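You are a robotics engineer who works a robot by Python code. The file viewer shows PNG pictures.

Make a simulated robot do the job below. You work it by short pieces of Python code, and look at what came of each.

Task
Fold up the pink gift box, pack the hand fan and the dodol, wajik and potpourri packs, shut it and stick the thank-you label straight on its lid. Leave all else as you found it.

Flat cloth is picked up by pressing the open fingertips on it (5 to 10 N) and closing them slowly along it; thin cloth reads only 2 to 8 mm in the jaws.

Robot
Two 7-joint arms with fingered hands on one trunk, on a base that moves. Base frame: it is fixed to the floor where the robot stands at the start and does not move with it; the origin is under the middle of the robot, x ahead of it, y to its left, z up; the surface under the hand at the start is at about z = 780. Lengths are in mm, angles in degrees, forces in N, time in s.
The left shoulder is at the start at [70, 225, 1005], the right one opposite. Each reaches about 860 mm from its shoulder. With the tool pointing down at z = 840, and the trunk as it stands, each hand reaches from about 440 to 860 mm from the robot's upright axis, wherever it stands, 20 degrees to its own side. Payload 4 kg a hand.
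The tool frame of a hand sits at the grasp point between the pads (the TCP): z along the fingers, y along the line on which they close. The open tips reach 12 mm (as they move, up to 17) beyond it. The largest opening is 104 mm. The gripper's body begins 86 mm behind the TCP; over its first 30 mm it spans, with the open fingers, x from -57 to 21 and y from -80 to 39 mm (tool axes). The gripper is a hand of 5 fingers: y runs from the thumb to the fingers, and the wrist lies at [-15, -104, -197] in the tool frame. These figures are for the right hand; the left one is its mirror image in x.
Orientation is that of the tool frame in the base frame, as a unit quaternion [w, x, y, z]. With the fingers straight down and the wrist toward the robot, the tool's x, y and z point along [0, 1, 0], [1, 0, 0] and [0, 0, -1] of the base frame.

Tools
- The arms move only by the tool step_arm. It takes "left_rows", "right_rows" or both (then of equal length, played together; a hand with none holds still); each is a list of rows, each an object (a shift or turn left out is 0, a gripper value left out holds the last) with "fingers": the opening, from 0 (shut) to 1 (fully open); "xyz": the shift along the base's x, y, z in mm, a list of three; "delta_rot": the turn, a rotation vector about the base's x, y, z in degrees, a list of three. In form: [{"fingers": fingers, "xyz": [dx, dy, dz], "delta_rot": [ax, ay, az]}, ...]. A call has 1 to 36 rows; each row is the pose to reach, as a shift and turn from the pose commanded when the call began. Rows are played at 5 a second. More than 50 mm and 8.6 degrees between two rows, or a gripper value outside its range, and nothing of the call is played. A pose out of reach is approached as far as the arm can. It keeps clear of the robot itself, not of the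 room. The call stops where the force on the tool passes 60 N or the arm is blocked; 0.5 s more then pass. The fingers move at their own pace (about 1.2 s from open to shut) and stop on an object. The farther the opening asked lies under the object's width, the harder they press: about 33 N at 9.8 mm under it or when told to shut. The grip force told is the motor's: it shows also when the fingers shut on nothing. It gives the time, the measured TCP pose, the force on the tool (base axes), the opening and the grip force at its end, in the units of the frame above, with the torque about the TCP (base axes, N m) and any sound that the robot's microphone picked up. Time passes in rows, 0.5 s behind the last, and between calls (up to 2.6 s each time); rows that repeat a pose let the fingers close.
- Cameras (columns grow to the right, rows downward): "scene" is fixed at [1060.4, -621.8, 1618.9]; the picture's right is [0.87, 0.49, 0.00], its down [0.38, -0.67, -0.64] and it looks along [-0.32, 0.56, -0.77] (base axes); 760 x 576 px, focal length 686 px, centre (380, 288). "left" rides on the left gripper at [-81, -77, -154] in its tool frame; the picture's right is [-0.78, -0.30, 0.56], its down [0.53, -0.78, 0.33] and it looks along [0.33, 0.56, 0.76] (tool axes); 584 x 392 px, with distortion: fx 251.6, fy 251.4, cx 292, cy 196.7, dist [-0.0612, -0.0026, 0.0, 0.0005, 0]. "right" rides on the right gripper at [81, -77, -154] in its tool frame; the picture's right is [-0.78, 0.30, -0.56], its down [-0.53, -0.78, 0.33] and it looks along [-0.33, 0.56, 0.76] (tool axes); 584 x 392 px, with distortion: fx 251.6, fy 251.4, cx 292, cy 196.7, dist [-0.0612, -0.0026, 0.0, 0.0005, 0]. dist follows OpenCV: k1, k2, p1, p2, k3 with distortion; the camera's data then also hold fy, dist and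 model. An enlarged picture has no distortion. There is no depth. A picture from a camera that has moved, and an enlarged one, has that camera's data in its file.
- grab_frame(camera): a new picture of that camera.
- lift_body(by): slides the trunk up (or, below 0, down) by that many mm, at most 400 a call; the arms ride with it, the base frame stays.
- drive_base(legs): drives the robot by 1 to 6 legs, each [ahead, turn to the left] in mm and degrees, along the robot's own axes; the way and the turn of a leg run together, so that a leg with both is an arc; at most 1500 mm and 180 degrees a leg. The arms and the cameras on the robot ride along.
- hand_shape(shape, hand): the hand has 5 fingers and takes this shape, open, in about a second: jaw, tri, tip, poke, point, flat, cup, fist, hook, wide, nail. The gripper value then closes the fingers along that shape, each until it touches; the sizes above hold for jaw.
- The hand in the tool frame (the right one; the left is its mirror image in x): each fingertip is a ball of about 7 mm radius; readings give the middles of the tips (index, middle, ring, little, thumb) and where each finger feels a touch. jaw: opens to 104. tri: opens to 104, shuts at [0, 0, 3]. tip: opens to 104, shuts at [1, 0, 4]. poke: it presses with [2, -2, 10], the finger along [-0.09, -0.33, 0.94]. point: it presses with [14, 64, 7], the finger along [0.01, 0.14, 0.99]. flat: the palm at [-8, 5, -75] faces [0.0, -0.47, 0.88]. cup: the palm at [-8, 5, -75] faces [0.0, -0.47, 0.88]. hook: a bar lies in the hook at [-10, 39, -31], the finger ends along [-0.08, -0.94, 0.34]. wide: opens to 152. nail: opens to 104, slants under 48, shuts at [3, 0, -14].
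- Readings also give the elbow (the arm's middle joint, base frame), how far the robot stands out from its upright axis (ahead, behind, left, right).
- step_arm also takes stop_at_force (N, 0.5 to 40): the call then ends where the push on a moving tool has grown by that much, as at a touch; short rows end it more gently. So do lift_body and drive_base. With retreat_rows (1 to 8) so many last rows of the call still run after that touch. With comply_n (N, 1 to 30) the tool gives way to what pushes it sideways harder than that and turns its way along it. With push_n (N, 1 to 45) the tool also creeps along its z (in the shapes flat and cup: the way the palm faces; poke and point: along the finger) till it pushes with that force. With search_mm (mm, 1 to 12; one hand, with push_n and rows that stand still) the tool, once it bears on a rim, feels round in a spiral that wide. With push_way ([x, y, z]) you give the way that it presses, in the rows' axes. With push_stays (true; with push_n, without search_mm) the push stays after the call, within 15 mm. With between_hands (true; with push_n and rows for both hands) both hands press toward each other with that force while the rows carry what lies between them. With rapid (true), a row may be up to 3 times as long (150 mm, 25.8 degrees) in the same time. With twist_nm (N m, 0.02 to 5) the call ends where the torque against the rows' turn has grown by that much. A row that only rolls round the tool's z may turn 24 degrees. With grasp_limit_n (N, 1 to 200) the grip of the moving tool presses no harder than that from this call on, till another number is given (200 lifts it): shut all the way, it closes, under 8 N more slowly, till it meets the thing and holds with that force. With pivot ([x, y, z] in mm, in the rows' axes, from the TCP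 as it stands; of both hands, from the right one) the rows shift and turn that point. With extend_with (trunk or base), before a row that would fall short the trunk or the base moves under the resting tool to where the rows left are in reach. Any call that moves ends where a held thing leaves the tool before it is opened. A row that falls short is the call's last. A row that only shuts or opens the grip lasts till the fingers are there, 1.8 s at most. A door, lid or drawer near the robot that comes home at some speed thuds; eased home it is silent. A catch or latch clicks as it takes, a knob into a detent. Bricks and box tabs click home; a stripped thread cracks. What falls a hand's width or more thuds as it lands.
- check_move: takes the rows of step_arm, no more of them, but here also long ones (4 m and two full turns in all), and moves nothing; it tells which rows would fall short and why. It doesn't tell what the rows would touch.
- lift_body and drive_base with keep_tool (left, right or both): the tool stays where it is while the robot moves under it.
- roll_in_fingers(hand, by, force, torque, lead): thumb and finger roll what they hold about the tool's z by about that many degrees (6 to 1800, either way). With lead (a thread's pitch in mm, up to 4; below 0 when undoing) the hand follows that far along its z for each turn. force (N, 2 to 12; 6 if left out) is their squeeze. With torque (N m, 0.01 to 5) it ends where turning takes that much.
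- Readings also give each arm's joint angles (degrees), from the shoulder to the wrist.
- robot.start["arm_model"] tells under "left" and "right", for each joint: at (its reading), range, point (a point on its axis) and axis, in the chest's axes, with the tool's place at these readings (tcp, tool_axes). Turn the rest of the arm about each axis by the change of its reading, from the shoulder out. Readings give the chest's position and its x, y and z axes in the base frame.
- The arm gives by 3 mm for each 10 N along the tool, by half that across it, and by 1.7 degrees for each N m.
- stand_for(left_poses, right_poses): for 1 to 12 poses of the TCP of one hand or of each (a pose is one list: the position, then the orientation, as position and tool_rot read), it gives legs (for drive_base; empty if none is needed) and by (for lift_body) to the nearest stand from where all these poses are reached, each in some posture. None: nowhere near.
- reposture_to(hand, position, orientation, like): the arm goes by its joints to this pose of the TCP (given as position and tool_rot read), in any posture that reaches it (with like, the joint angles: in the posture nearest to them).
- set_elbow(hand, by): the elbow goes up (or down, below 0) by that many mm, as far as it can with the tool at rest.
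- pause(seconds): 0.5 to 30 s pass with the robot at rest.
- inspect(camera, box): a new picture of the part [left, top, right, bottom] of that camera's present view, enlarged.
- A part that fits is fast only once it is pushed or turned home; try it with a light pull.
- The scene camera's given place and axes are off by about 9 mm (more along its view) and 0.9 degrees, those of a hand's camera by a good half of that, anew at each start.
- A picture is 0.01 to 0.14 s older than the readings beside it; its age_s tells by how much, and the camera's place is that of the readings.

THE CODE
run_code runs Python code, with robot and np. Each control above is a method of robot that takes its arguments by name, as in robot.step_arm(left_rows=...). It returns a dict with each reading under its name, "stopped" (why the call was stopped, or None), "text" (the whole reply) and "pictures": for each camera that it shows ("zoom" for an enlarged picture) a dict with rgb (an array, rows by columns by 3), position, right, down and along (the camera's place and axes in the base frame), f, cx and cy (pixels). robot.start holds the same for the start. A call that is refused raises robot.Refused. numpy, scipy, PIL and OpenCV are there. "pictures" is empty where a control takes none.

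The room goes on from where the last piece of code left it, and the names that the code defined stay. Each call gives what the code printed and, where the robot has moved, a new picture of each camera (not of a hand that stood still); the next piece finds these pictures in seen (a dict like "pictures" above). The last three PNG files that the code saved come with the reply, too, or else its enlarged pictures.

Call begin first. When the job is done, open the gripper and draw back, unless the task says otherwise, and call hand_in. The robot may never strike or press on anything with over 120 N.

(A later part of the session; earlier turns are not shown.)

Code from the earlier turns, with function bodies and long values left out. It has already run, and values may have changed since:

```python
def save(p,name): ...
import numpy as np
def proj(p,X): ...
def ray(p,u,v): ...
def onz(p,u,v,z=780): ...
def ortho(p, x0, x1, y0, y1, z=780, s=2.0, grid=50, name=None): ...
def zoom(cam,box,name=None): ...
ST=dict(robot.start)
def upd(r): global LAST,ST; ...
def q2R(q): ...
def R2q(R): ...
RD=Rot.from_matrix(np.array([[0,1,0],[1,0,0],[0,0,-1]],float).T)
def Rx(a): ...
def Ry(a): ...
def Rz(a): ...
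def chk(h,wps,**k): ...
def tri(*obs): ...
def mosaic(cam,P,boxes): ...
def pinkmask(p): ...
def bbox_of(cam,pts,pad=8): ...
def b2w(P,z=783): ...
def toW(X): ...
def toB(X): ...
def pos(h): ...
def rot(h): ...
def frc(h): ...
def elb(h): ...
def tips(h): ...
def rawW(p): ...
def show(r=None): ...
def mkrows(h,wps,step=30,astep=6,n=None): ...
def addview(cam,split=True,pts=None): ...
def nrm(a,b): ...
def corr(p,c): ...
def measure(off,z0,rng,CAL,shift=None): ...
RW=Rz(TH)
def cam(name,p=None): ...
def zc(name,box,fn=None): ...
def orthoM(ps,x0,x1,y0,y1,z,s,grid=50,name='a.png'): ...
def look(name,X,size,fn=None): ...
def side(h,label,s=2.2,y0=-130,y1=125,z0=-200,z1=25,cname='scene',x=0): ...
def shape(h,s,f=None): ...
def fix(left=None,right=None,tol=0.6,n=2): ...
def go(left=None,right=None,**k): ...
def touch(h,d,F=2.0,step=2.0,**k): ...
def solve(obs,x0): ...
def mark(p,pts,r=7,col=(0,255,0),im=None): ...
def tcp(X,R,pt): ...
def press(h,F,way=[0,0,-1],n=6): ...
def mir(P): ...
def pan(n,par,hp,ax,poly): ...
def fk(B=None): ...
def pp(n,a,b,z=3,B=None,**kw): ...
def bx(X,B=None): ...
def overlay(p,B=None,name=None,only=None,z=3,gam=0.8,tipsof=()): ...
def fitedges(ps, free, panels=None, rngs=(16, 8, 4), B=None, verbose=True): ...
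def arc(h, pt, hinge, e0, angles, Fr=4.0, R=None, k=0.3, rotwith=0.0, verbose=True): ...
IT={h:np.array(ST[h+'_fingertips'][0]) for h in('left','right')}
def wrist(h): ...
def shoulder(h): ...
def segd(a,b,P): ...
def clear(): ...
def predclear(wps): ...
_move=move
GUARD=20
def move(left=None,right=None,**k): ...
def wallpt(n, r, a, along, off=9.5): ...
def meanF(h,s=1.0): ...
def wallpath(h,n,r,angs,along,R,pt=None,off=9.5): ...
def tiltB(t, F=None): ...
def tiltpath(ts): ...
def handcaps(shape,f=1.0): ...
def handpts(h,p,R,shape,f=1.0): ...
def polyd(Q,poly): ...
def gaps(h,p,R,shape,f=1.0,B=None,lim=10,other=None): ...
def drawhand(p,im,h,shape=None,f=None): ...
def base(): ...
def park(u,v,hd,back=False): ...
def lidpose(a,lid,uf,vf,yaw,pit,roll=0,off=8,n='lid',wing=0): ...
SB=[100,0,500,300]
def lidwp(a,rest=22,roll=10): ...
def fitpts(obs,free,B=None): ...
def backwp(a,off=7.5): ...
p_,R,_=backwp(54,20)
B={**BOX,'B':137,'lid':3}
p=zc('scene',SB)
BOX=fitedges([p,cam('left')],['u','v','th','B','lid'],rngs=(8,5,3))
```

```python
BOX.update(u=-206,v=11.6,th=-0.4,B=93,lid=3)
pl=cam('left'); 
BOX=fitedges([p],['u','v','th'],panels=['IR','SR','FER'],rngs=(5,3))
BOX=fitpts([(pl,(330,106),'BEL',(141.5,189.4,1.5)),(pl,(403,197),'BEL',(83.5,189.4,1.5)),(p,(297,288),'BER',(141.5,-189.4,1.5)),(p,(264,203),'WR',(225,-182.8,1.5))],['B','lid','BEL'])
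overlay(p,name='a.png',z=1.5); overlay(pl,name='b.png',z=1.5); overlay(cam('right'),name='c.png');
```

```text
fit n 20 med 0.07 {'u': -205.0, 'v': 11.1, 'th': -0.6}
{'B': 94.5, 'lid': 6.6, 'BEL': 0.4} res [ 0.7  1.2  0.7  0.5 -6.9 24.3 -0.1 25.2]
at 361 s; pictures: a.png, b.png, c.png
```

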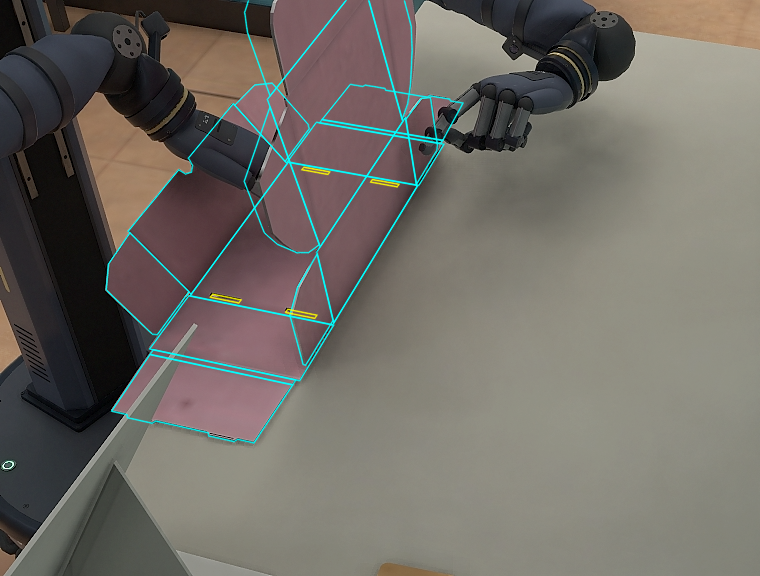

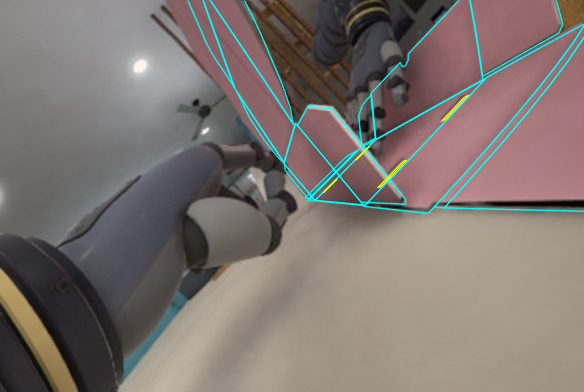

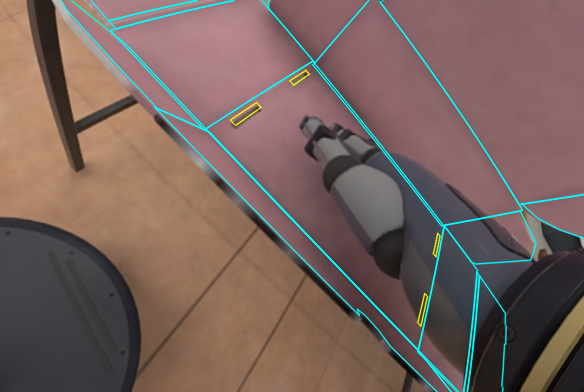

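```python
BOX.update(u=-205.8,v=11.5,th=-0.4,B=94.5,lid=0,BEL=0,F=51)
move(left=[(pos('left')+[10,130,20],None),(pos('left')+[-60,200,130],Rz(-85)*Ry(-10)*RD)],quiet=True)
move(right=[(pos('right')+[0,0,15],None),(pos('right')+[-10,-50,100],None)],step=15,quiet=True)
shape('left','jaw',0.6); shape('right','point'); show()
Rl=Rz(-88)*RD
lp=[(bx([0,200,900]),Rl),(bx([6,30,870]),Rl),(bx([6,30,801]),Rl)]
for w in lp: print(gaps('left',w[0],w[1],'jaw',0.6,lim=12,other=('right',pos('right'),rot('right'),'point')))
print(gaps('left',bx([6,30,794]),Rl,'jaw',0.6,B={**BOX,'F':133},lim=12))
Rr=Rz(25)*Ry(-50)*RD; R1=Rz(35)*Ry(-25)*RD
rp=[(tcp([-300,-130,900],R1,IT['right']),R1),(tcp([-365,-60,875],Rr,IT['right']),Rr),(tcp(wallpt('F',70,51,-28,25),Rr,IT['right']),Rr)]
for w in rp: print(gaps('right',w[0],w[1],'point',lim=12))
chk('right',rp+wallpath('right','F',70,[60,90,110,132],-28,Rr)); chk('left',lp)
print(gaps('right',*wallpath('right','F',70,[132],-28,Rr)[0],'point',B={**BOX,'F':132},lim=12,other=('left',bx([6,30,794]),Rl,'jaw',0.6)))
```

```text
l p [-127.1  333.   933.5] z [0.02, -0.17, -0.99] y [0.08, -0.98, 0.17] F [ 0.3  0.2 -0.1] w 62.4 g 0.0 j [-7, 69, 13, 119, 105, -70, -44] e [-359, 663, 1037]
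r p [-297.3  -19.   861. ] z [-0.08, -0.02, -1.0] y [0.96, 0.26, -0.09] F [-0.2 -0.   0.2] w 0.1 g 0.0 j [71, 49, -93, 141, 41, -73, 63] e [-488, -350, 1080]
{'palm-WL': 3, 'lit1-WL': 7, 'lit2-WL': 10, 'lit3-WL': 11}
{'palm-lid': -2, 'lit1-lid': 3, 'wrist-T': 4, 'wrist-lid': 5, 'lit2-lid': 6, 'lit3-lid': 7, 'wrist-WL': 9}
{'palm-lid': 4, 'th3-floor': 7, 'idx3-floor': 7, 'mid3-floor': 7, 'wrist-WL': 8, 'wrist-lid': 9, 'lit1-lid': 9, 'ring3-floor': 10, 'lit1-B': 10, 'th3-table': 10, 'idx3-table': 10, 'mid3-table': 10, 'lit2-B': 12}
{'th3-floor': 0, 'idx3-floor': 0, 'mid3-floor': 0, 'th3-table': 3, 'idx3-table': 3, 'mid3-table': 3, 'ring3-floor': 4, 'palm-lid': 4, 'ring3-table': 6, 'th1-F': 9, 'lit1-lid': 9, 'wrist-WL': 9, 'idx1-F': 10, 'lit1-B': 10, 'wrist-lid': 10, 'palm-B': 11}
{}
{}
{}
every row is in reach
right fingertips at the last pose, as now bent (base frame): [[257.0, 195.0, 843.0], [203.0, 121.0, 821.0], [208.0, 104.0, 823.0], [215.0, 96.0, 823.0], [222.0, 172.0, 832.0]]
every row is in reach
left fingertips at the last pose, as now bent (base frame): [[290.0, 223.0, 798.0], [307.0, 226.0, 798.0], [322.0, 231.0, 802.0], [336.0, 237.0, 813.0], [275.0, 298.0, 799.0]]
{'idx3-F': 1}
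at 370 s; pictures: scene, right, left
```

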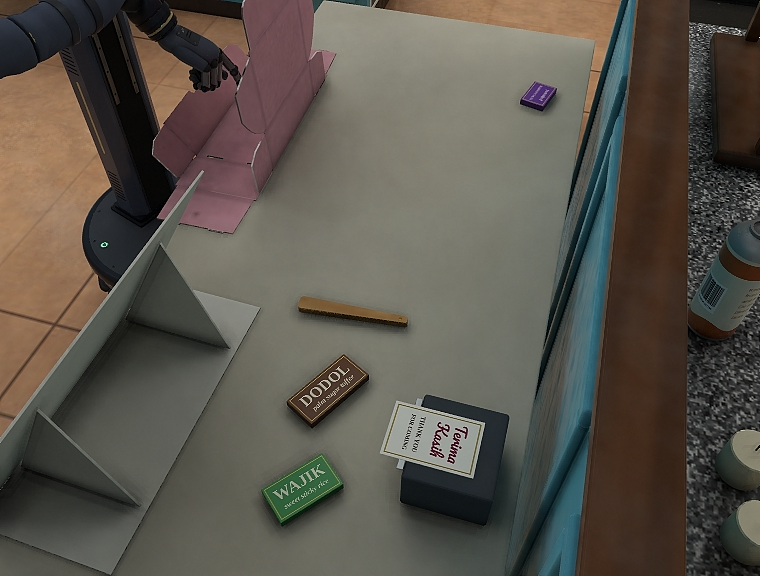

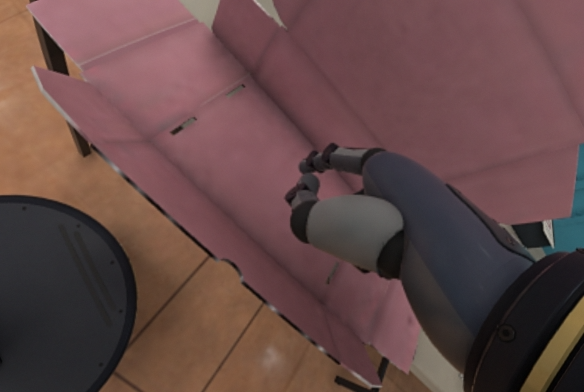

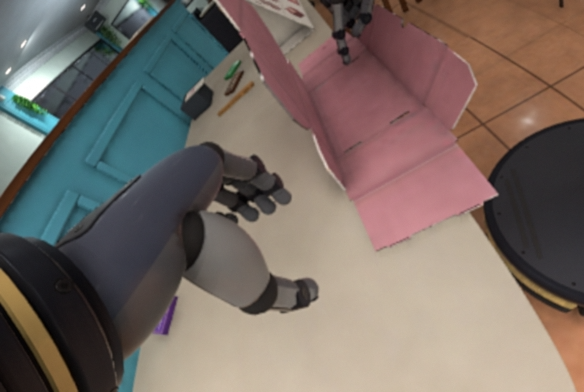

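```python
go(right=rp[:2])
p=zc('scene',SB); BOX=fitedges([p],['u','v','th','F'],panels=['IR','SR','FER','F','floor'],rngs=(6,4,3)); overlay(p,name='a.png')
Rl=Rz(-83)*RD
go(left=[(bx([-30,280,900]),Rl),(bx([-25,30,870]),Rl),(bx([-10,30,820]),Rl),(bx([7,30,801]),Rl)])
touch('left',[0,0,-15],F=3,step=1.5)
press('left',20)
move(right=[(tcp(wallpt('F',70,51,-28,22),Rr,IT['right']),Rr)],quiet=True)
move(right=wallpath('right','F',70,[55,65,75,85,95,105],-28,Rr,off=8.5),step=14,hold=1); print(LAST.get('right_touch'))
move(right=wallpath('right','F',70,[112,118,124,131],-28,Rr,off=8.5),step=14,hold=3); print(LAST.get('right_touch'))
p=zc('scene',SB); overlay(p,{**BOX,'F':130},name='b.png')
move(right=wallpath('right','F',70,[120,105,90,75,65],-28,Rr),step=16,hold=2); print(LAST.get('right_touch'))
BOX['F']=86
p=zc('scene',SB); BOX=fitedges([p],['u','v','th'],panels=['IR','SR','floor'],rngs=(6,4,3)); overlay(p,name='c.png');
```

```text
l p [-126.7  333.1  933.5] z [0.02, -0.17, -0.99] y [0.08, -0.98, 0.17] F [-0.6 -0.6 -0.6] w 62.4 g 0.1 j [-7, 68, 13, 119, 105, -70, -44] e [-358, 660, 1041]
r p [-396.6  -92.6  826.6] z [0.69, 0.33, -0.64] y [0.58, 0.27, 0.77] F [ 0.4 -0.3  0.1] w 96.0 g 0.0 j [-25, 82, -48, 127, 58, 45, -25] e [-738, -351, 1095]
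fit n 56 med 0.23 {'u': -211.7, 'v': 7.0, 'th': 0.6, 'F': 49.3}
l p [-205.2   36.2  802.2] z [0.0, 0.0, -1.0] y [0.12, -0.99, -0.0] F [-0.2 -0.4  0.4] w 62.8 g 0.1 j [28, 22, -47, 114, 42, -77, -6] e [-279, 420, 888]
r p [-396.5  -92.7  826.5] z [0.69, 0.33, -0.64] y [0.58, 0.27, 0.77] F [ 0.5  0.2 -0.5] w 96.0 g 0.0 j [-25, 82, -48, 128, 58, 45, -25] e [-739, -354, 1096]
STOPPED: stopped in row 8 (left hand): the force on the tool changed by as much as was asked; the commanded pose now lies on the row's line, as far along as the tool got
l p [-204.3   35.8  795.9] z [0.0, 0.0, -1.0] y [0.12, -0.99, -0.0] F [-0.3 -0.5  0.9] w 62.8 g 0.0 j [28, 22, -48, 113, 42, -76, -6] e [-282, 423, 888]
r p [-396.6  -92.7  826.6] z [0.69, 0.33, -0.64] y [0.58, 0.27, 0.77] F [-0.2 -0.1  0.2] w 96.0 g 0.2 j [-25, 82, -48, 128, 58, 45, -25] e [-739, -354, 1096]
l p [-204.6   33.2  794.2] z [0.01, -0.01, -1.0] y [0.12, -0.99, 0.01] F [-0.   2.5 20.7] w 60.7 g 0.0 j [28, 22, -48, 113, 41, -75, -6] e [-280, 422, 884]
r p [-398.1  -90.9  826.5] z [0.69, 0.32, -0.64] y [0.58, 0.27, 0.77] F [ 0.2 -0.3 -0.2] w 96.0 g 0.0 j [-25, 82, -48, 128, 58, 45, -25] e [-739, -354, 1096]
l p [-204.9   32.6  794.8] z [0.01, -0.0, -1.0] y [0.12, -0.99, 0.0] F [-0.2 -0.3 21.4] w 58.2 g 0.8 j [28, 22, -48, 113, 41, -76, -6] e [-281, 421, 889]
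r p [-309.2  -52.   804.5] z [0.7, 0.32, -0.64] y [0.58, 0.28, 0.77] F [-2.2 -0.2 -0.9] w 0.0 g 0.0 j [-12, 62, -46, 122, 58, 23, -26] e [-731, -314, 986]
[[11.5, 71.9, 3.4], None, None, None, None]
l p [-205.    32.6  794.8] z [0.01, -0.0, -1.0] y [0.12, -0.99, 0.0] F [ 1.  -1.3 19.7] w 58.2 g 1.4 j [28, 22, -48, 113, 41, -76, -6] e [-278, 420, 886]
r p [-278.3  -50.9  790.3] z [0.7, 0.33, -0.64] y [0.58, 0.27, 0.77] F [-4.4  0.   2.4] w 0.0 g 0.1 j [-6, 57, -48, 117, 56, 20, -23] e [-712, -303, 959]
[[11.3, 65.9, 4.9], None, None, None, None]
l p [-204.8   32.6  794.8] z [0.01, -0.0, -1.0] y [0.12, -0.99, 0.0] F [-1.  -1.2 21. ] w 58.3 g 0.3 j [28, 22, -48, 113, 41, -76, -6] e [-283, 423, 886]
r p [-356.3  -52.4  789.7] z [0.68, 0.32, -0.66] y [0.6, 0.27, 0.75] F [ 0.1 -0.3 -0.5] w 0.0 g 0.0 j [-19, 66, -47, 123, 57, 30, -28] e [-750, -319, 1009]
None
fit n 24 med 0.15 {'u': -211.6, 'v': 7.1, 'th': 0.7}
at 393 s; pictures: scene, right, left, a.png, b.png, c.png
```

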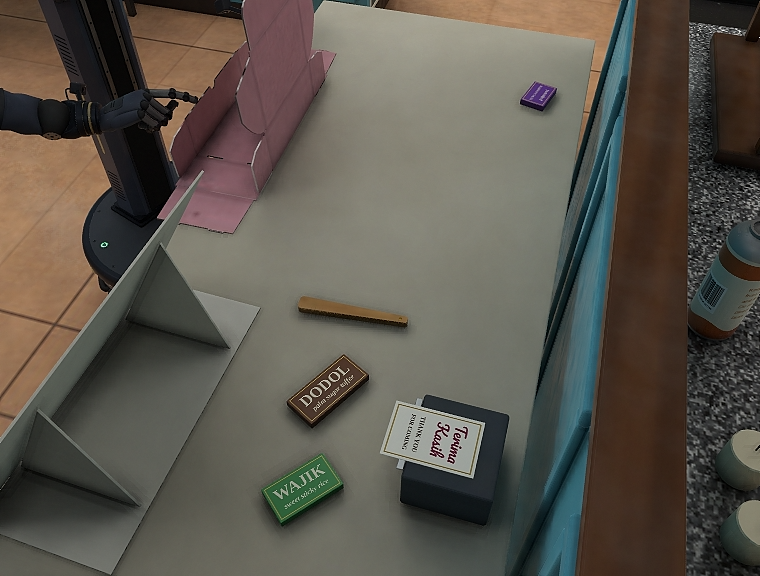

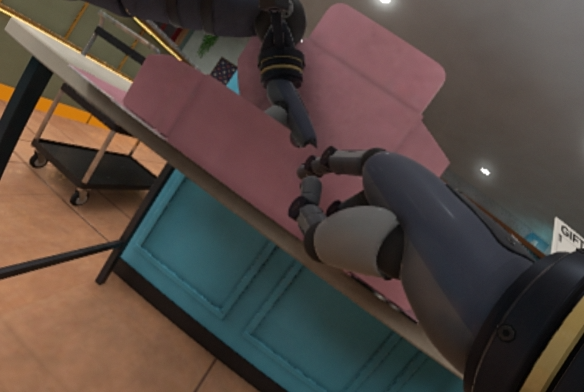

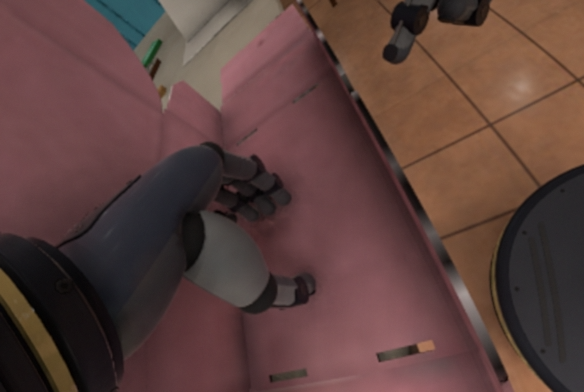

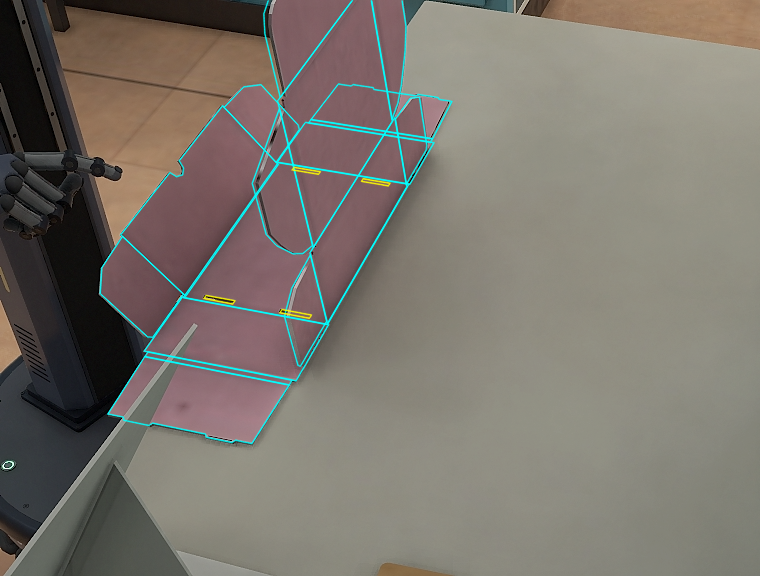

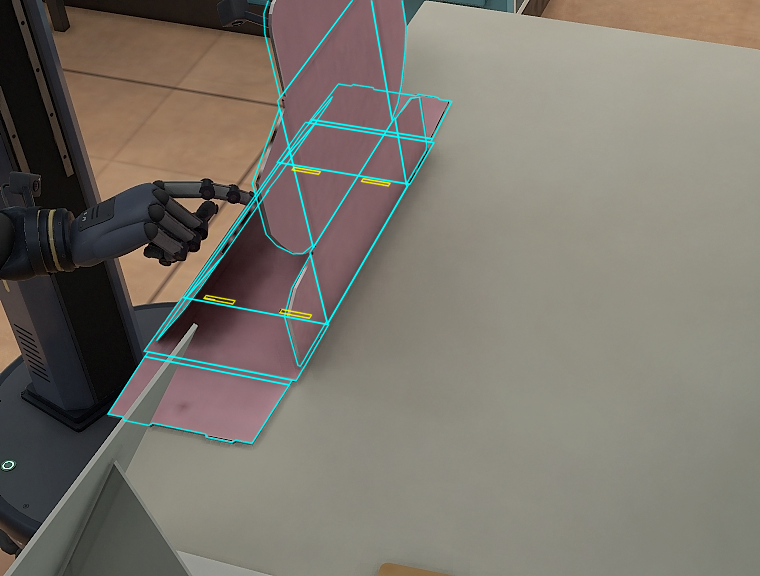

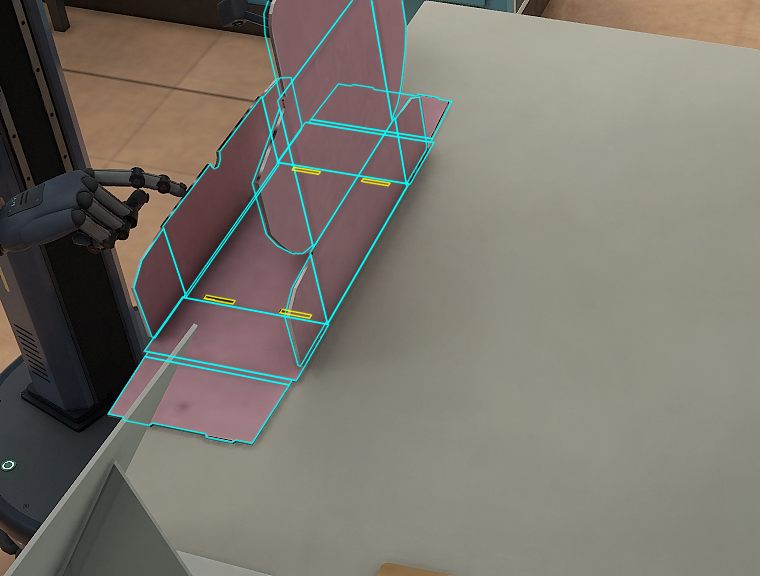

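```python
Sc=cam('scene')
for nm,uv,z in [('tab FL',(323,1),780),('tab BL',(595,40),780),('potp',(539,94),797),('fan1',(299,302),792),('fan2',(407,320),790),('dodol',(328,387),797),('wajik',(303,486),797),('label',(433,440),850),('cardbase',(259,305),783)]: print(nm,onz(Sc,*uv,z))
pr=cam('right'); pl=cam('left')
overlay(pr,name='a.png',z=0); overlay(pl,name='b.png'); print(base())
```

```text
tab FL [-254.4  516.1  780. ]
tab BL [400.1 518.7 780. ]
potp [306.5 245.3 797. ]
fan1 [  26.6 -399.   792. ]
fan2 [ 194.3 -385.   790. ]
dodol [ 120.2 -533.5  797. ]
wajik [ 137.1 -678.7  797. ]
label [ 281.7 -599.8  850. ]
cardbase [ -34.  -415.2  783. ]
[-605.2  182.7  -19.7]
at 393 s; pictures: a.png, b.png
```

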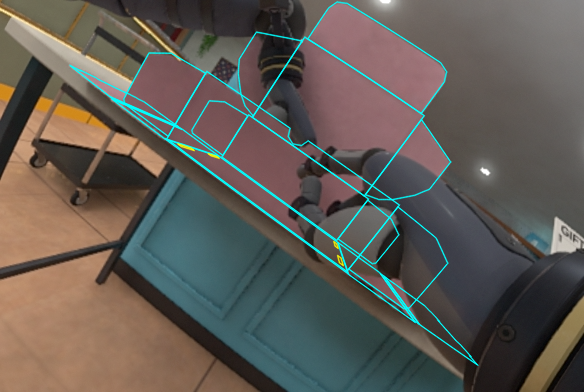

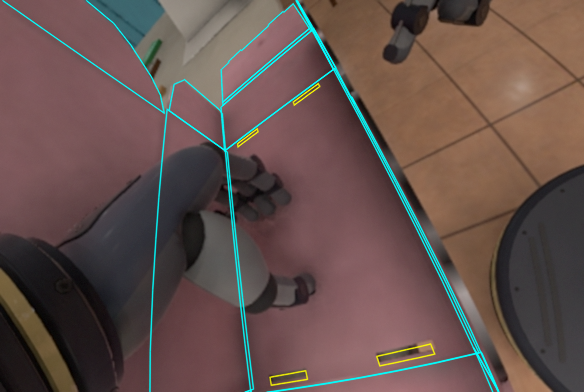

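```python
move(left=[(pos('left')+[0,0,10],None),(bx([-15,30,830]),None),(bx([-25,40,890]),None),(bx([-40,260,930]),Rz(-70)*RD)],right=None,quiet=True,step=20)
move(right=(pos('right')+[-25,-90,30],None),quiet=True)
r=upd(robot.drive_base(legs=[[-40,0]])); 
upd(robot.lift_body(by=220)); show()
park(-730,170,0,back=True)
def repost(h,p,R,like=None):
    kw={} if like is None else dict(like=like)
    r=upd(robot.reposture_to(hand=h,position=toB(p).tolist(),orientation=R2q(RW*R),**kw)); show(); return r
repost('right',[-300,-60,1120],Rz(15)*RD,like=[68,40,-100,125,30,-75,75])
```

```text
l p [-250.1   50.  1022.7] z [0.0, 0.0, -1.0] y [0.12, -0.99, -0.0] F [-0.9  0.  -0.5] w 62.7 g 0.1 j [28, 22, -48, 116, 41, -78, -4] e [-319, 437, 1106]
r p [-420.7 -129.9 1039. ] z [0.69, 0.32, -0.66] y [0.6, 0.27, 0.75] F [ 0.2 -1.6  0.2] w 0.0 g 0.0 j [-22, 86, -46, 122, 56, 47, -14] e [-763, -348, 1338]
l p [-306.1  161.8 1023.2] z [0.0, 0.0, -1.0] y [0.45, -0.9, -0.0] F [-0.2  0.8  0. ] w 62.7 g 0.1 j [28, 22, -48, 116, 41, -78, -4] e [-501, 500, 1106]
r p [-405.5  -66.3 1039.8] z [0.54, 0.53, -0.66] y [0.47, 0.45, 0.75] F [-0.  -0.2 -0.7] w 0.0 g 0.1 j [-22, 86, -46, 122, 56, 47, -14] e [-655, -389, 1333]
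[-726.7  166.5   -0.1]
l p [-307.5  161.1 1023.4] z [0.0, 0.0, -1.0] y [0.45, -0.9, -0.0] F [0.2 0.  0. ] w 62.7 g 0.1 j [28, 22, -48, 116, 41, -78, -4] e [-499, 500, 1102]
r p [-299.6  -58.7 1119.2] z [-0.0, -0.0, -1.0] y [0.97, 0.26, -0.0] F [0.3 0.5 0.3] w 0.0 g 0.1 j [61, 73, -72, 138, 48, -66, 55] e [-555, -368, 1326]
at 408 s; pictures: scene, right, left
```

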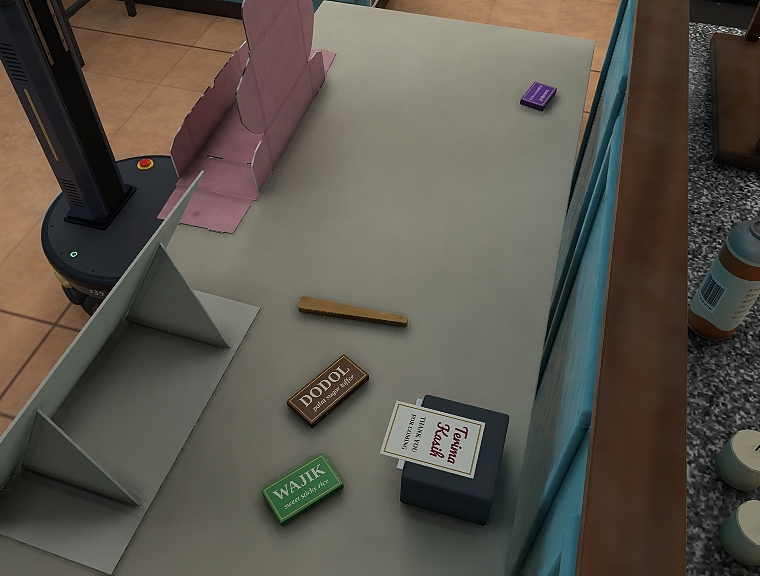

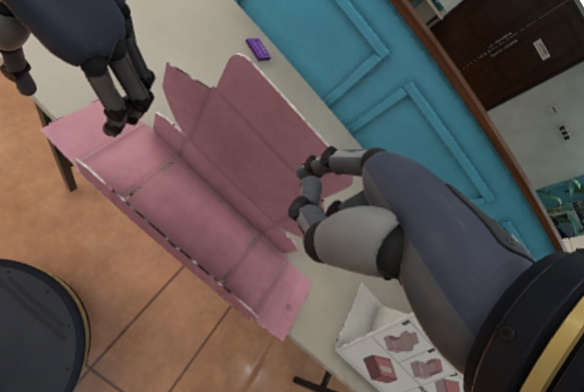

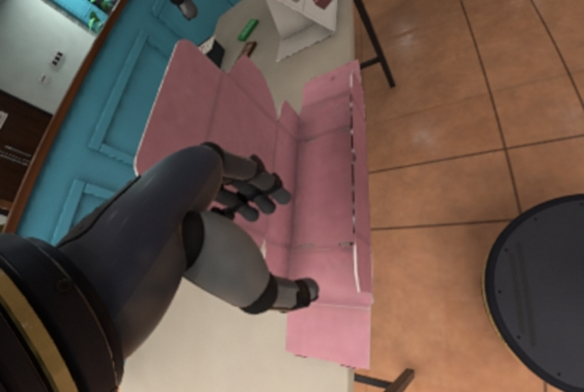

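```python
def move(left=None,right=None,**k):
    if right is not None:
        w=predclear([right] if isinstance(right,tuple) else right)
        if w[0]<min(GUARD,min(clear())-6): raise RuntimeError('card clearance %s'%(w,))
    r=_move(left=left,right=right,**k)
    if r['stopped'] and 'stop_at_force' not in k: show(); raise RuntimeError('unplanned stop: '+r['stopped'])
    for h,t in(('left',left),('right',right)):
        if t is not None and not r['stopped'] and 'push_n' not in k and 'comply_n' not in k:
            t=t if isinstance(t,tuple) else t[-1]
            if t[0] is not None and np.linalg.norm(pos(h)-np.array(t[0]))>14: show(); print(r['text'].split('\n')[-1]); raise RuntimeError(h+' fell short')
    s=[l for l in r['text'].split('\n') if 'sound' in l.lower() or 'click' in l.lower() or 'thud' in l.lower() or 'heard' in l.lower()]
    if s: print('SOUND',s)
    return r
move(left=([-270,440,1020],Rz(-40)*RD),right=([-300,-60,1000],Rz(10)*RD))
upd(robot.lift_body(by=-210,keep_tool='both')); shape('right','jaw',0.35); show()
p=zc('scene',SB); BOX=fitedges([p],['u','v','th'],panels=['IR','SR','floor'],rngs=(6,4,3))
pr=cam('right'); overlay(pr,name='a.png'); overlay(p,name='b.png');
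```

```text
l p [-271.1  438.4 1021.9] z [0.0, -0.0, -1.0] y [0.77, -0.64, 0.0] F [ 0.4  0.3 -0.1] w 62.7 g 0.1 j [7, 57, -18, 116, 63, -60, -10] e [-616, 667, 1195]
r p [-300.8  -61.2 1002.2] z [-0.0, 0.0, -1.0] y [0.98, 0.18, -0.0] F [ 1.7 -0.1  0.1] w 0.0 g 0.0 j [45, 67, -78, 129, 24, -58, 66] e [-550, -357, 1275]
l p [-271.7  438.4 1022. ] z [0.0, -0.0, -1.0] y [0.77, -0.64, 0.0] F [-0.5  0.2  0. ] w 62.7 g 0.1 j [36, 62, -14, 123, 81, -86, 2] e [-547, 682, 1052]
r p [-301.5  -61.7 1000.8] z [0.0, 0.0, -1.0] y [0.98, 0.18, 0.0] F [0.2 0.  0.5] w 36.3 g 0.1 j [72, 72, -63, 139, 64, -80, 56] e [-541, -367, 1140]
fit n 23 med 0.1 {'u': -212.0, 'v': 7.1, 'th': 0.7}
at 417 s; pictures: scene, right, left, a.png, b.png
```

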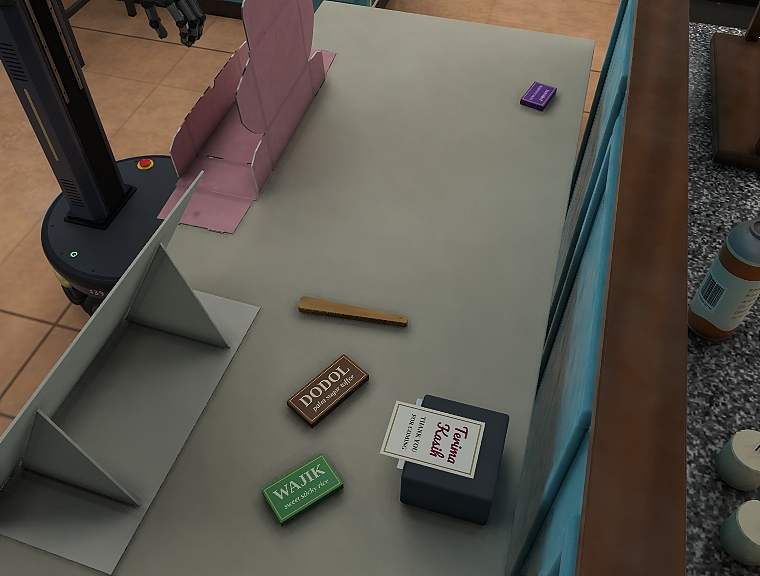

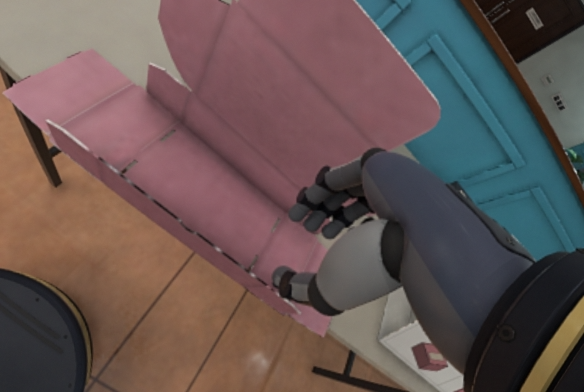

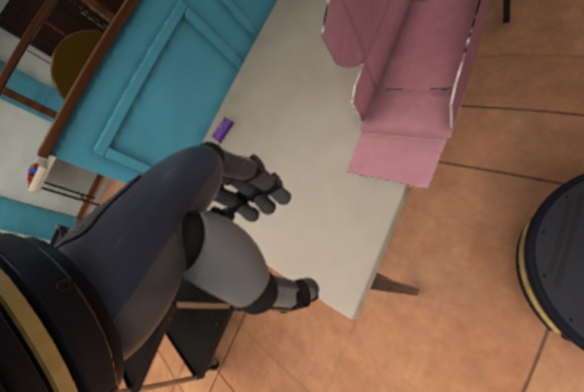

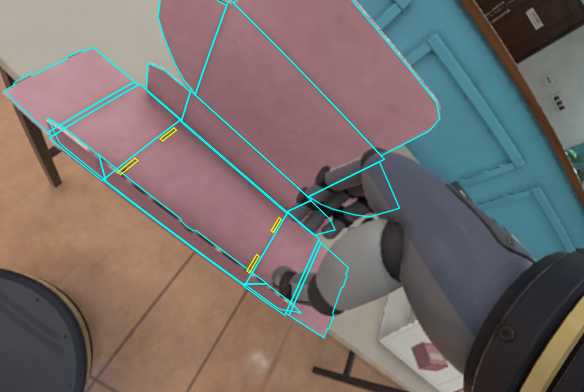

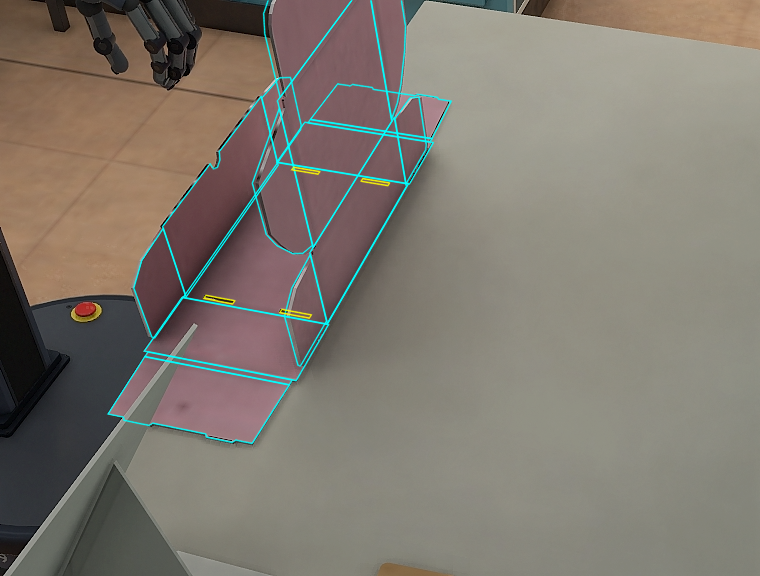

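```python
Rg=Rz(BOX['th'])*Ry(-4)*RD
G=pp('F',-76.3-55,-25,1.5)
go(right=[(G+[0,0,70],Rg),(G,Rg)])
move(right=(None,None,0.0),hold=1,grasp_limit_n=12); print(LAST.get('right_touch'),ST['right_fingertips'])
c=bx([0,0,780]); Rd=Rz(-BOX['th']); tgt=np.array([-204,170,780.3])+Rd.apply(pos('right')-c)
move(right=(tgt,Rd*rot('right')),step=9,hold=1)
move(right=(None,None,0.35),hold=1,quiet=True)
move(right=(pos('right')+[0,0,70],None),quiet=True)
BOX.update(u=-204,v=170,th=0); SB=[130,0,430,227]
p=zc('scene',SB); BOX=fitedges([p],['u','v','th'],panels=['IR','SR','floor'],rngs=(12,6,4,3)); overlay(p,name='a.png');overlay(cam('left'),name='b.png');
```

```text
l p [-271.9  438.4 1022.1] z [0.0, -0.0, -1.0] y [0.77, -0.64, 0.0] F [-0.1 -0.6 -0.2] w 62.7 g 0.1 j [37, 62, -14, 122, 82, -87, 3] e [-544, 678, 1045]
r p [-292.4  -18.3  836.1] z [0.07, -0.0, -1.0] y [1.0, 0.01, 0.07] F [ 0.1  0.4 -0.1] w 36.4 g 0.0 j [52, 58, -80, 135, 20, -78, 79] e [-505, -330, 1050]
l p [-271.9  438.5 1022.1] z [0.0, -0.0, -1.0] y [0.77, -0.64, 0.0] F [-0.4 -0.3  0. ] w 62.7 g 0.0 j [37, 62, -14, 122, 82, -87, 3] e [-544, 678, 1045]
r p [-292.5  -18.2  836. ] z [0.07, -0.0, -1.0] y [1.0, 0.02, 0.07] F [-0.9  0.3  0.3] w 0.0 g 12.5 j [52, 58, -80, 135, 20, -78, 79] e [-505, -330, 1050]
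[[6.0, 1.2, 2.9], [-11.1, 0.1, 4.1], [-26.4, -1.7, 0.2], [-42.6, -3.2, -11.9], [-0.2, -3.2, 1.6]] [[6.3, 6.2, 3.2], [-11.3, 5.4, 4.0], [-27.4, 4.8, -0.1], [-41.4, 3.2, -12.2], [-0.8, -7.8, 3.0]]
l p [-271.9  438.4 1022.2] z [0.0, -0.0, -1.0] y [0.77, -0.64, 0.0] F [-0.6  0.2  0.8] w 62.7 g 0.0 j [37, 62, -14, 123, 82, -87, 2] e [-545, 681, 1050]
r p [-284.1  143.8  836.8] z [0.07, -0.0, -1.0] y [1.0, -0.01, 0.07] F [ 0.5 -0.2 -0.2] w 0.6 g 11.9 j [54, 25, -83, 122, 16, -99, 86] e [-407, -177, 985]
fit n 14 med 0.16 {'u': -200.5, 'v': 139.9, 'th': -13.7}
at 430 s; pictures: scene, right, a.png, b.png
```

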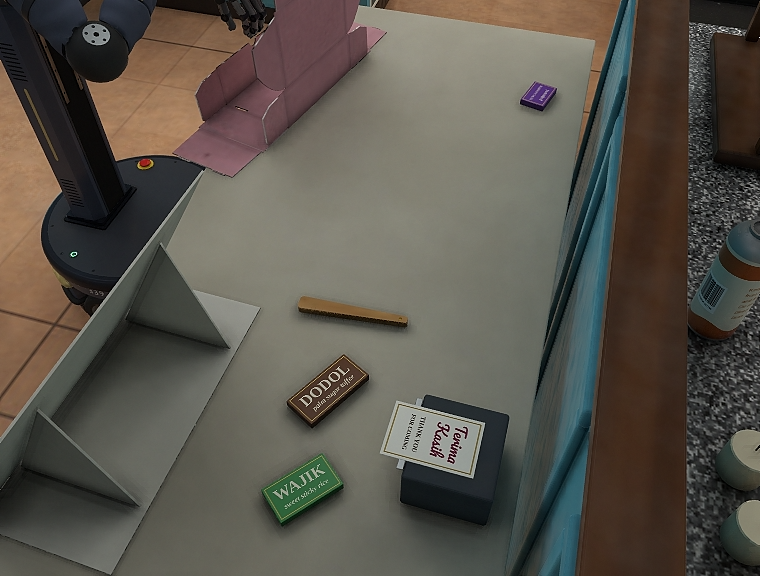

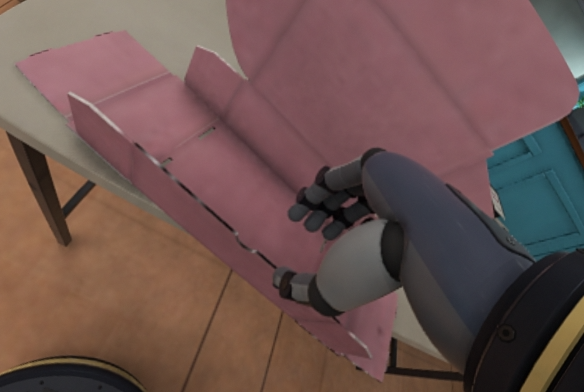

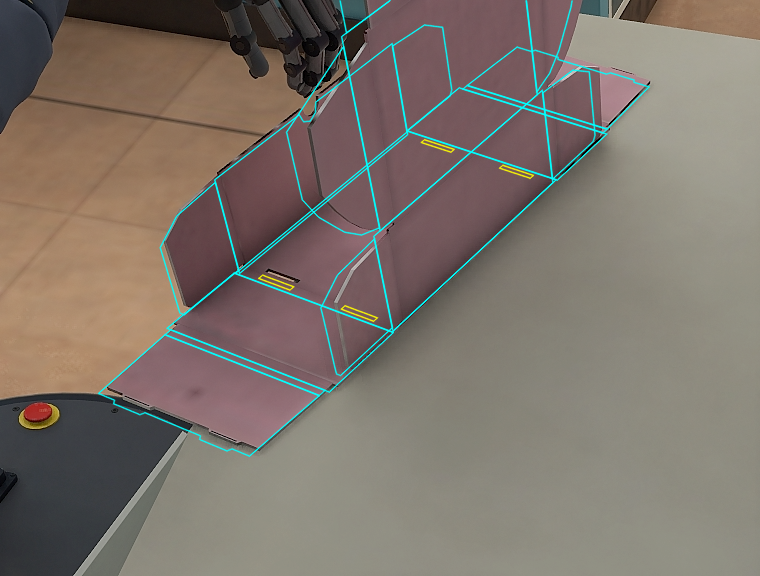

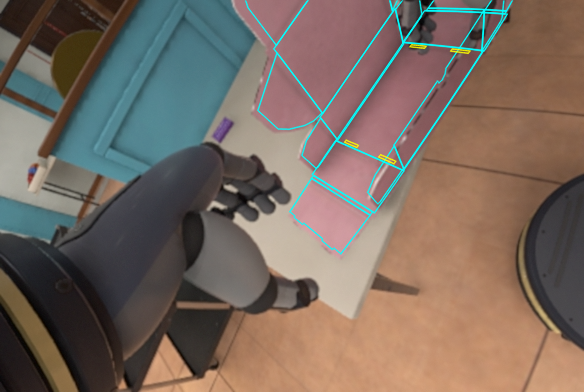

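```python
def refit(extra=(),rngs=(8,5,3),pan=('IR','SR','IL','SL','floor'),free=('u','v','th'),name='a.png'):
    global BOX
    ps=[zc('scene',SB)]+[cam(c) for c in extra]
    BOX=fitedges(ps,list(free),panels=list(pan),rngs=rngs); 
    if name: overlay(ps[0],name=name)
    return ps
BOX.update(u=-198,v=146,th=-13.7,B=93); refit(('left','right'),name=None)
Rg=Rz(BOX['th'])*Ry(-4)*RD
G=pp('F',-76.3-55,-25,1.5)
go(right=[(G+[0,0,70],Rg),(G,Rg)])
move(right=(None,None,0.0),hold=1,grasp_limit_n=25); print(LAST.get('right_touch'))
c=bx([0,0,780]); p0=pos('right'); Rq=rot('right'); th0=BOX['th']; wps=[]
for t in np.linspace(0,1,8)[1:]:
    Rd=Rz((-th0+3)*t); wps.append((c+(np.array([-202,150,780.5])-c)*t+Rd.apply(p0-c),Rd*Rq))
move(right=wps,hold=1)
BOX.update(u=-202,v=150,th=0); refit(('left',),rngs=(20,12,6,3));
```

```text
fit n 118 med 0.33 {'u': -200.6, 'v': 149.1, 'th': -13.0}
l p [-271.9  438.5 1022. ] z [0.0, -0.0, -1.0] y [0.77, -0.64, 0.0] F [-0.1 -0.1 -0.2] w 62.7 g 0.1 j [37, 62, -14, 123, 82, -87, 3] e [-547, 678, 1045]
r p [-283.6  144.9  835.9] z [0.07, -0.02, -1.0] y [0.97, -0.23, 0.07] F [0.4 0.6 0.6] w 35.8 g 0.0 j [59, 20, -87, 119, 20, -108, 101] e [-384, -155, 1001]
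l p [-271.8  438.6 1022. ] z [0.0, -0.0, -1.0] y [0.77, -0.64, 0.0] F [-0.  -0.2  0.9] w 62.7 g 0.2 j [37, 62, -14, 123, 82, -87, 3] e [-547, 678, 1045]
r p [-283.8  145.   835.6] z [0.07, -0.02, -1.0] y [0.97, -0.23, 0.07] F [-0.6  0.6  0.2] w 0.1 g 24.7 j [59, 20, -87, 119, 20, -108, 101] e [-384, -155, 1001]
[[6.7, 0.6, 4.9], [-11.5, -0.5, 3.2], [-26.9, -2.0, 0.8], [-41.4, -2.5, -12.5], [0.6, -3.7, 3.7]]
l p [-271.8  438.7 1022. ] z [0.0, -0.0, -1.0] y [0.77, -0.64, 0.0] F [-0.3 -0.5  0. ] w 62.7 g 0.0 j [37, 62, -14, 123, 81, -86, 2] e [-545, 678, 1049]
r p [-280.9  122.8  837. ] z [0.07, 0.0, -1.0] y [1.0, 0.05, 0.07] F [0.8 0.4 0.3] w 0.1 g 24.8 j [61, 31, -90, 124, 21, -91, 89] e [-400, -211, 1026]
fit n 52 med 0.16 {'u': -198.6, 'v': 142.0, 'th': -3.7}
at 437 s; pictures: scene, right, a.png
```

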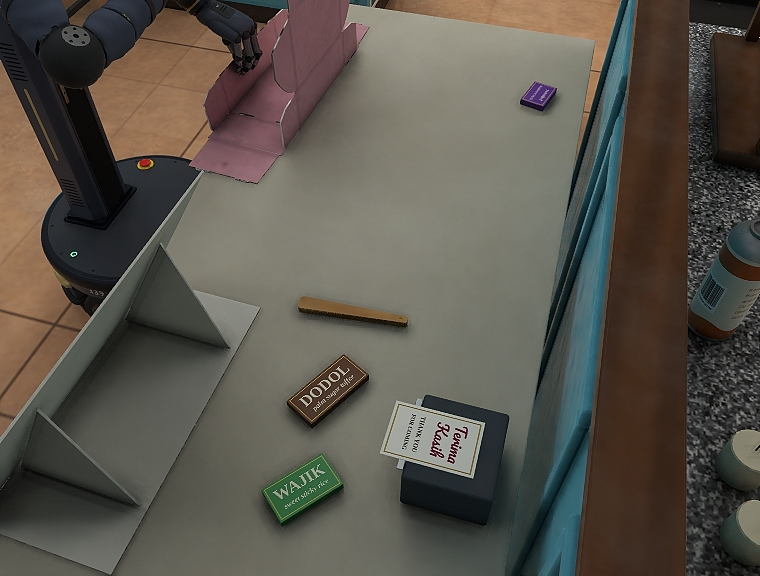

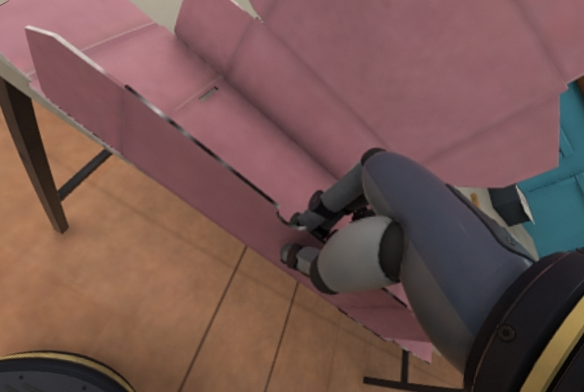

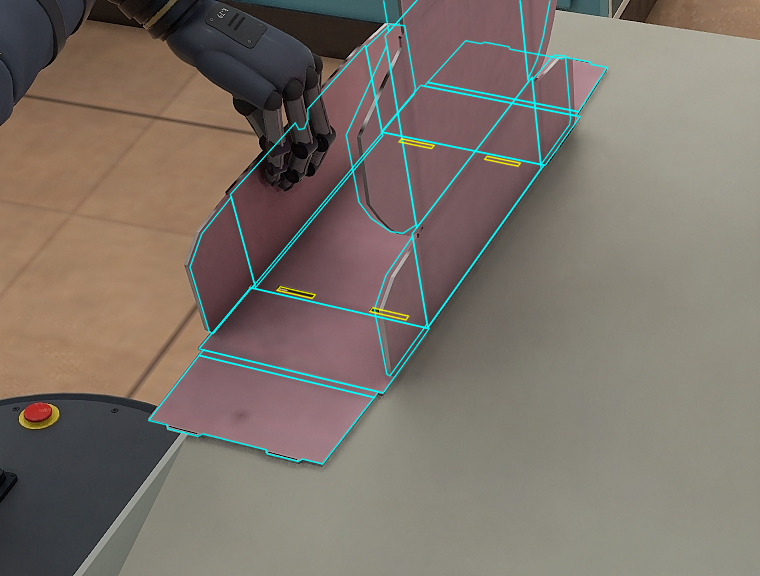

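```python
c=bx([0,0,780]); p0=pos('right'); Rq=rot('right'); wps=[]
for t in np.linspace(0,1,5)[1:]:
    Rd=Rz(5.5*t); wps.append((c+np.array([-4,8,0])*t+Rd.apply(p0-c),Rd*Rq))
move(right=wps,hold=1,quiet=True)
move(right=(None,None,0.35),hold=1,quiet=True)
move(right=[(pos('right')+[0,0,70],None),(pos('right')+[-10,-170,110],Rz(25)*RD)],quiet=True)
BOX.update(u=-202,v=148,th=0,B=90,F=85); ps=refit(('left','right'),rngs=(12,6,3))
BOX=fitedges(ps,['F','B','lid'],panels=['FEL','FER','BEL','BER','WL','WR','T'],rngs=(6,4,3))
overlay(ps[0],name='a.png');overlay(ps[1],name='b.png');overlay(ps[2],name='c.png'); print(ST['t'])
```

```text
fit n 75 med 0.19 {'u': -203.0, 'v': 147.7, 'th': 0.6}
fit n 64 med 0.33 {'F': 85.8, 'B': 91.1, 'lid': 0.1}
442.1
at 442 s; pictures: scene, right, a.png, b.png, c.png
```

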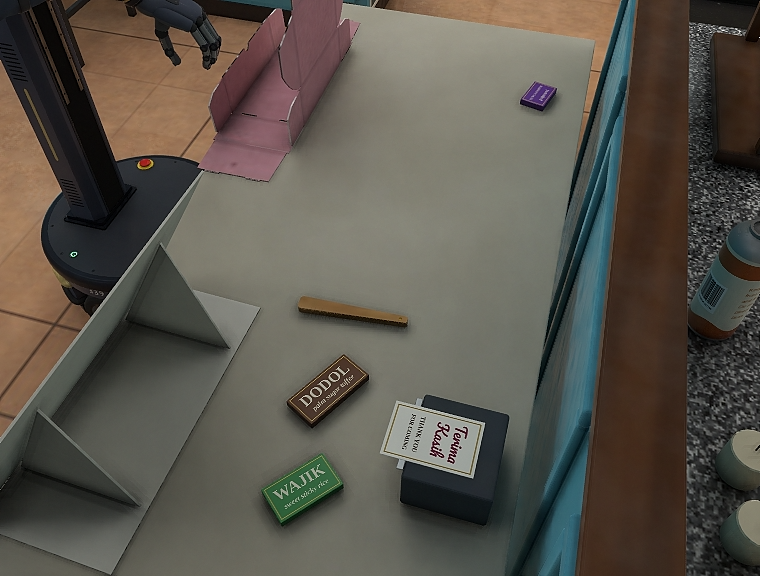

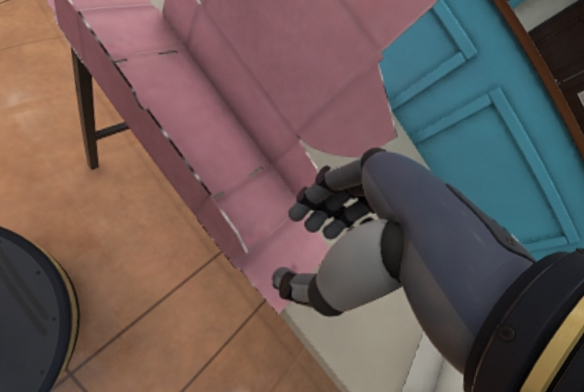

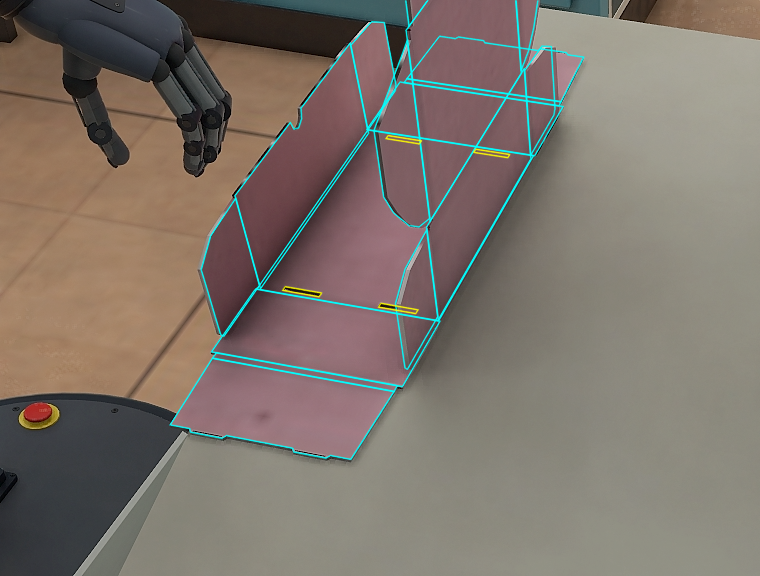

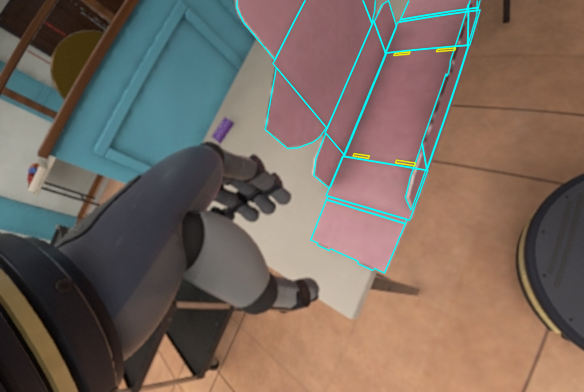

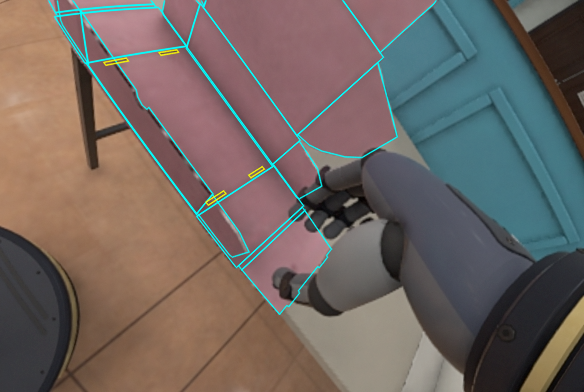

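```python
shape('right','point')
def earwp(h,n,a,s=58,zz=45,off=8,yaw=None,pit=None):
    sg=-1 if h=='right' else 1
    B={**BOX,n:a}; front=n[0]=='F'
    X=pp(n,(-76.3-zz) if front else (76.3+zz),sg*(118+s),-off,B)
    if yaw is None: yaw=np.interp(a,[0,60,100,140],[40,65,85,95] if front else [112,100,85,70])
    if pit is None: pit=np.interp(a,[0,90,140],[35,35,25] if front else [42,38,28])
    R=Rz(-sg*yaw+BOX['th'])*Ry(-pit)*RD
    return tcp(X,R,IT[h]),R,B
Rl=Rz(-83)*RD; HL=('left',bx([7,62,794]),Rl,'jaw',0.5)
print('hold',gaps(*HL,lim=8))
for n in('FER','BER'):
    for a in (0,30,60,90,115,138):
        p_,R,B=earwp('right',n,a)
        if n=='BER': B['FER']=88
        print(n,a,np.round(p_+R.apply(IT['right'])),gaps('right',p_,R,'point',B=B,lim=7,other=HL))
path=[earwp('right','FER',a)[:2] for a in(-15,0,45,90,138,60)]+[earwp('right','BER',a)[:2] for a in(-15,0,45,90,138)]
chk('right',path); print(predclear(path))
```

```text
hold {'th3-floor': 0, 'idx3-floor': 0, 'mid3-floor': 0, 'th3-table': 3, 'idx3-table': 3, 'mid3-table': 3, 'ring3-floor': 4, 'ring3-table': 6, 'palm-lid': 8}
FER 0 [-290.  -29.  826.] {'idx3-FER': 0}
FER 30 [-260.  -26.  828.] {'idx3-FER': 0}
FER 60 [-236.   -8.  830.] {'idx3-FER': 0}
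FER 90 [-224.   20.  831.] {'idx3-FER': 0}
FER 115 [-225.   45.  831.] {'idx3-FER': 0}
FER 138 [-236.   66.  830.] {'idx3-FER': 0}
BER 0 [-116.  -28.  827.] {'idx3-BER': 0, 'idx2-BER': 6}
BER 30 [-147.  -25.  826.] {'idx3-BER': 0}
BER 60 [-172.   -7.  826.] {'idx3-BER': 0}
BER 90 [-184.   20.  825.] {'idx3-BER': 0}
BER 115 [-183.   46.  825.] {'idx3-BER': 0}
BER 138 [-173.   67.  826.] {'idx3-BER': 0}
right hand would fall short: row 16, 17, 18, 19, 20 (row 16: the arm is stretched; short by 35.0 mm and 10.0 degrees; another posture of the arm reaches the last pose; with extend_with the robot looks for a place from which the rows are in reach)
right fingertips at the last pose, as now bent (base frame): [[307.0, 293.0, 825.0], [323.0, 201.0, 839.0], [337.0, 195.0, 839.0], [348.0, 193.0, 841.0], [299.0, 252.0, 832.0]]
(87, array([-172.,  -61.,  789.]), array([-448., -273., 1027.]))
at 444 s; pictures: scene, right
```

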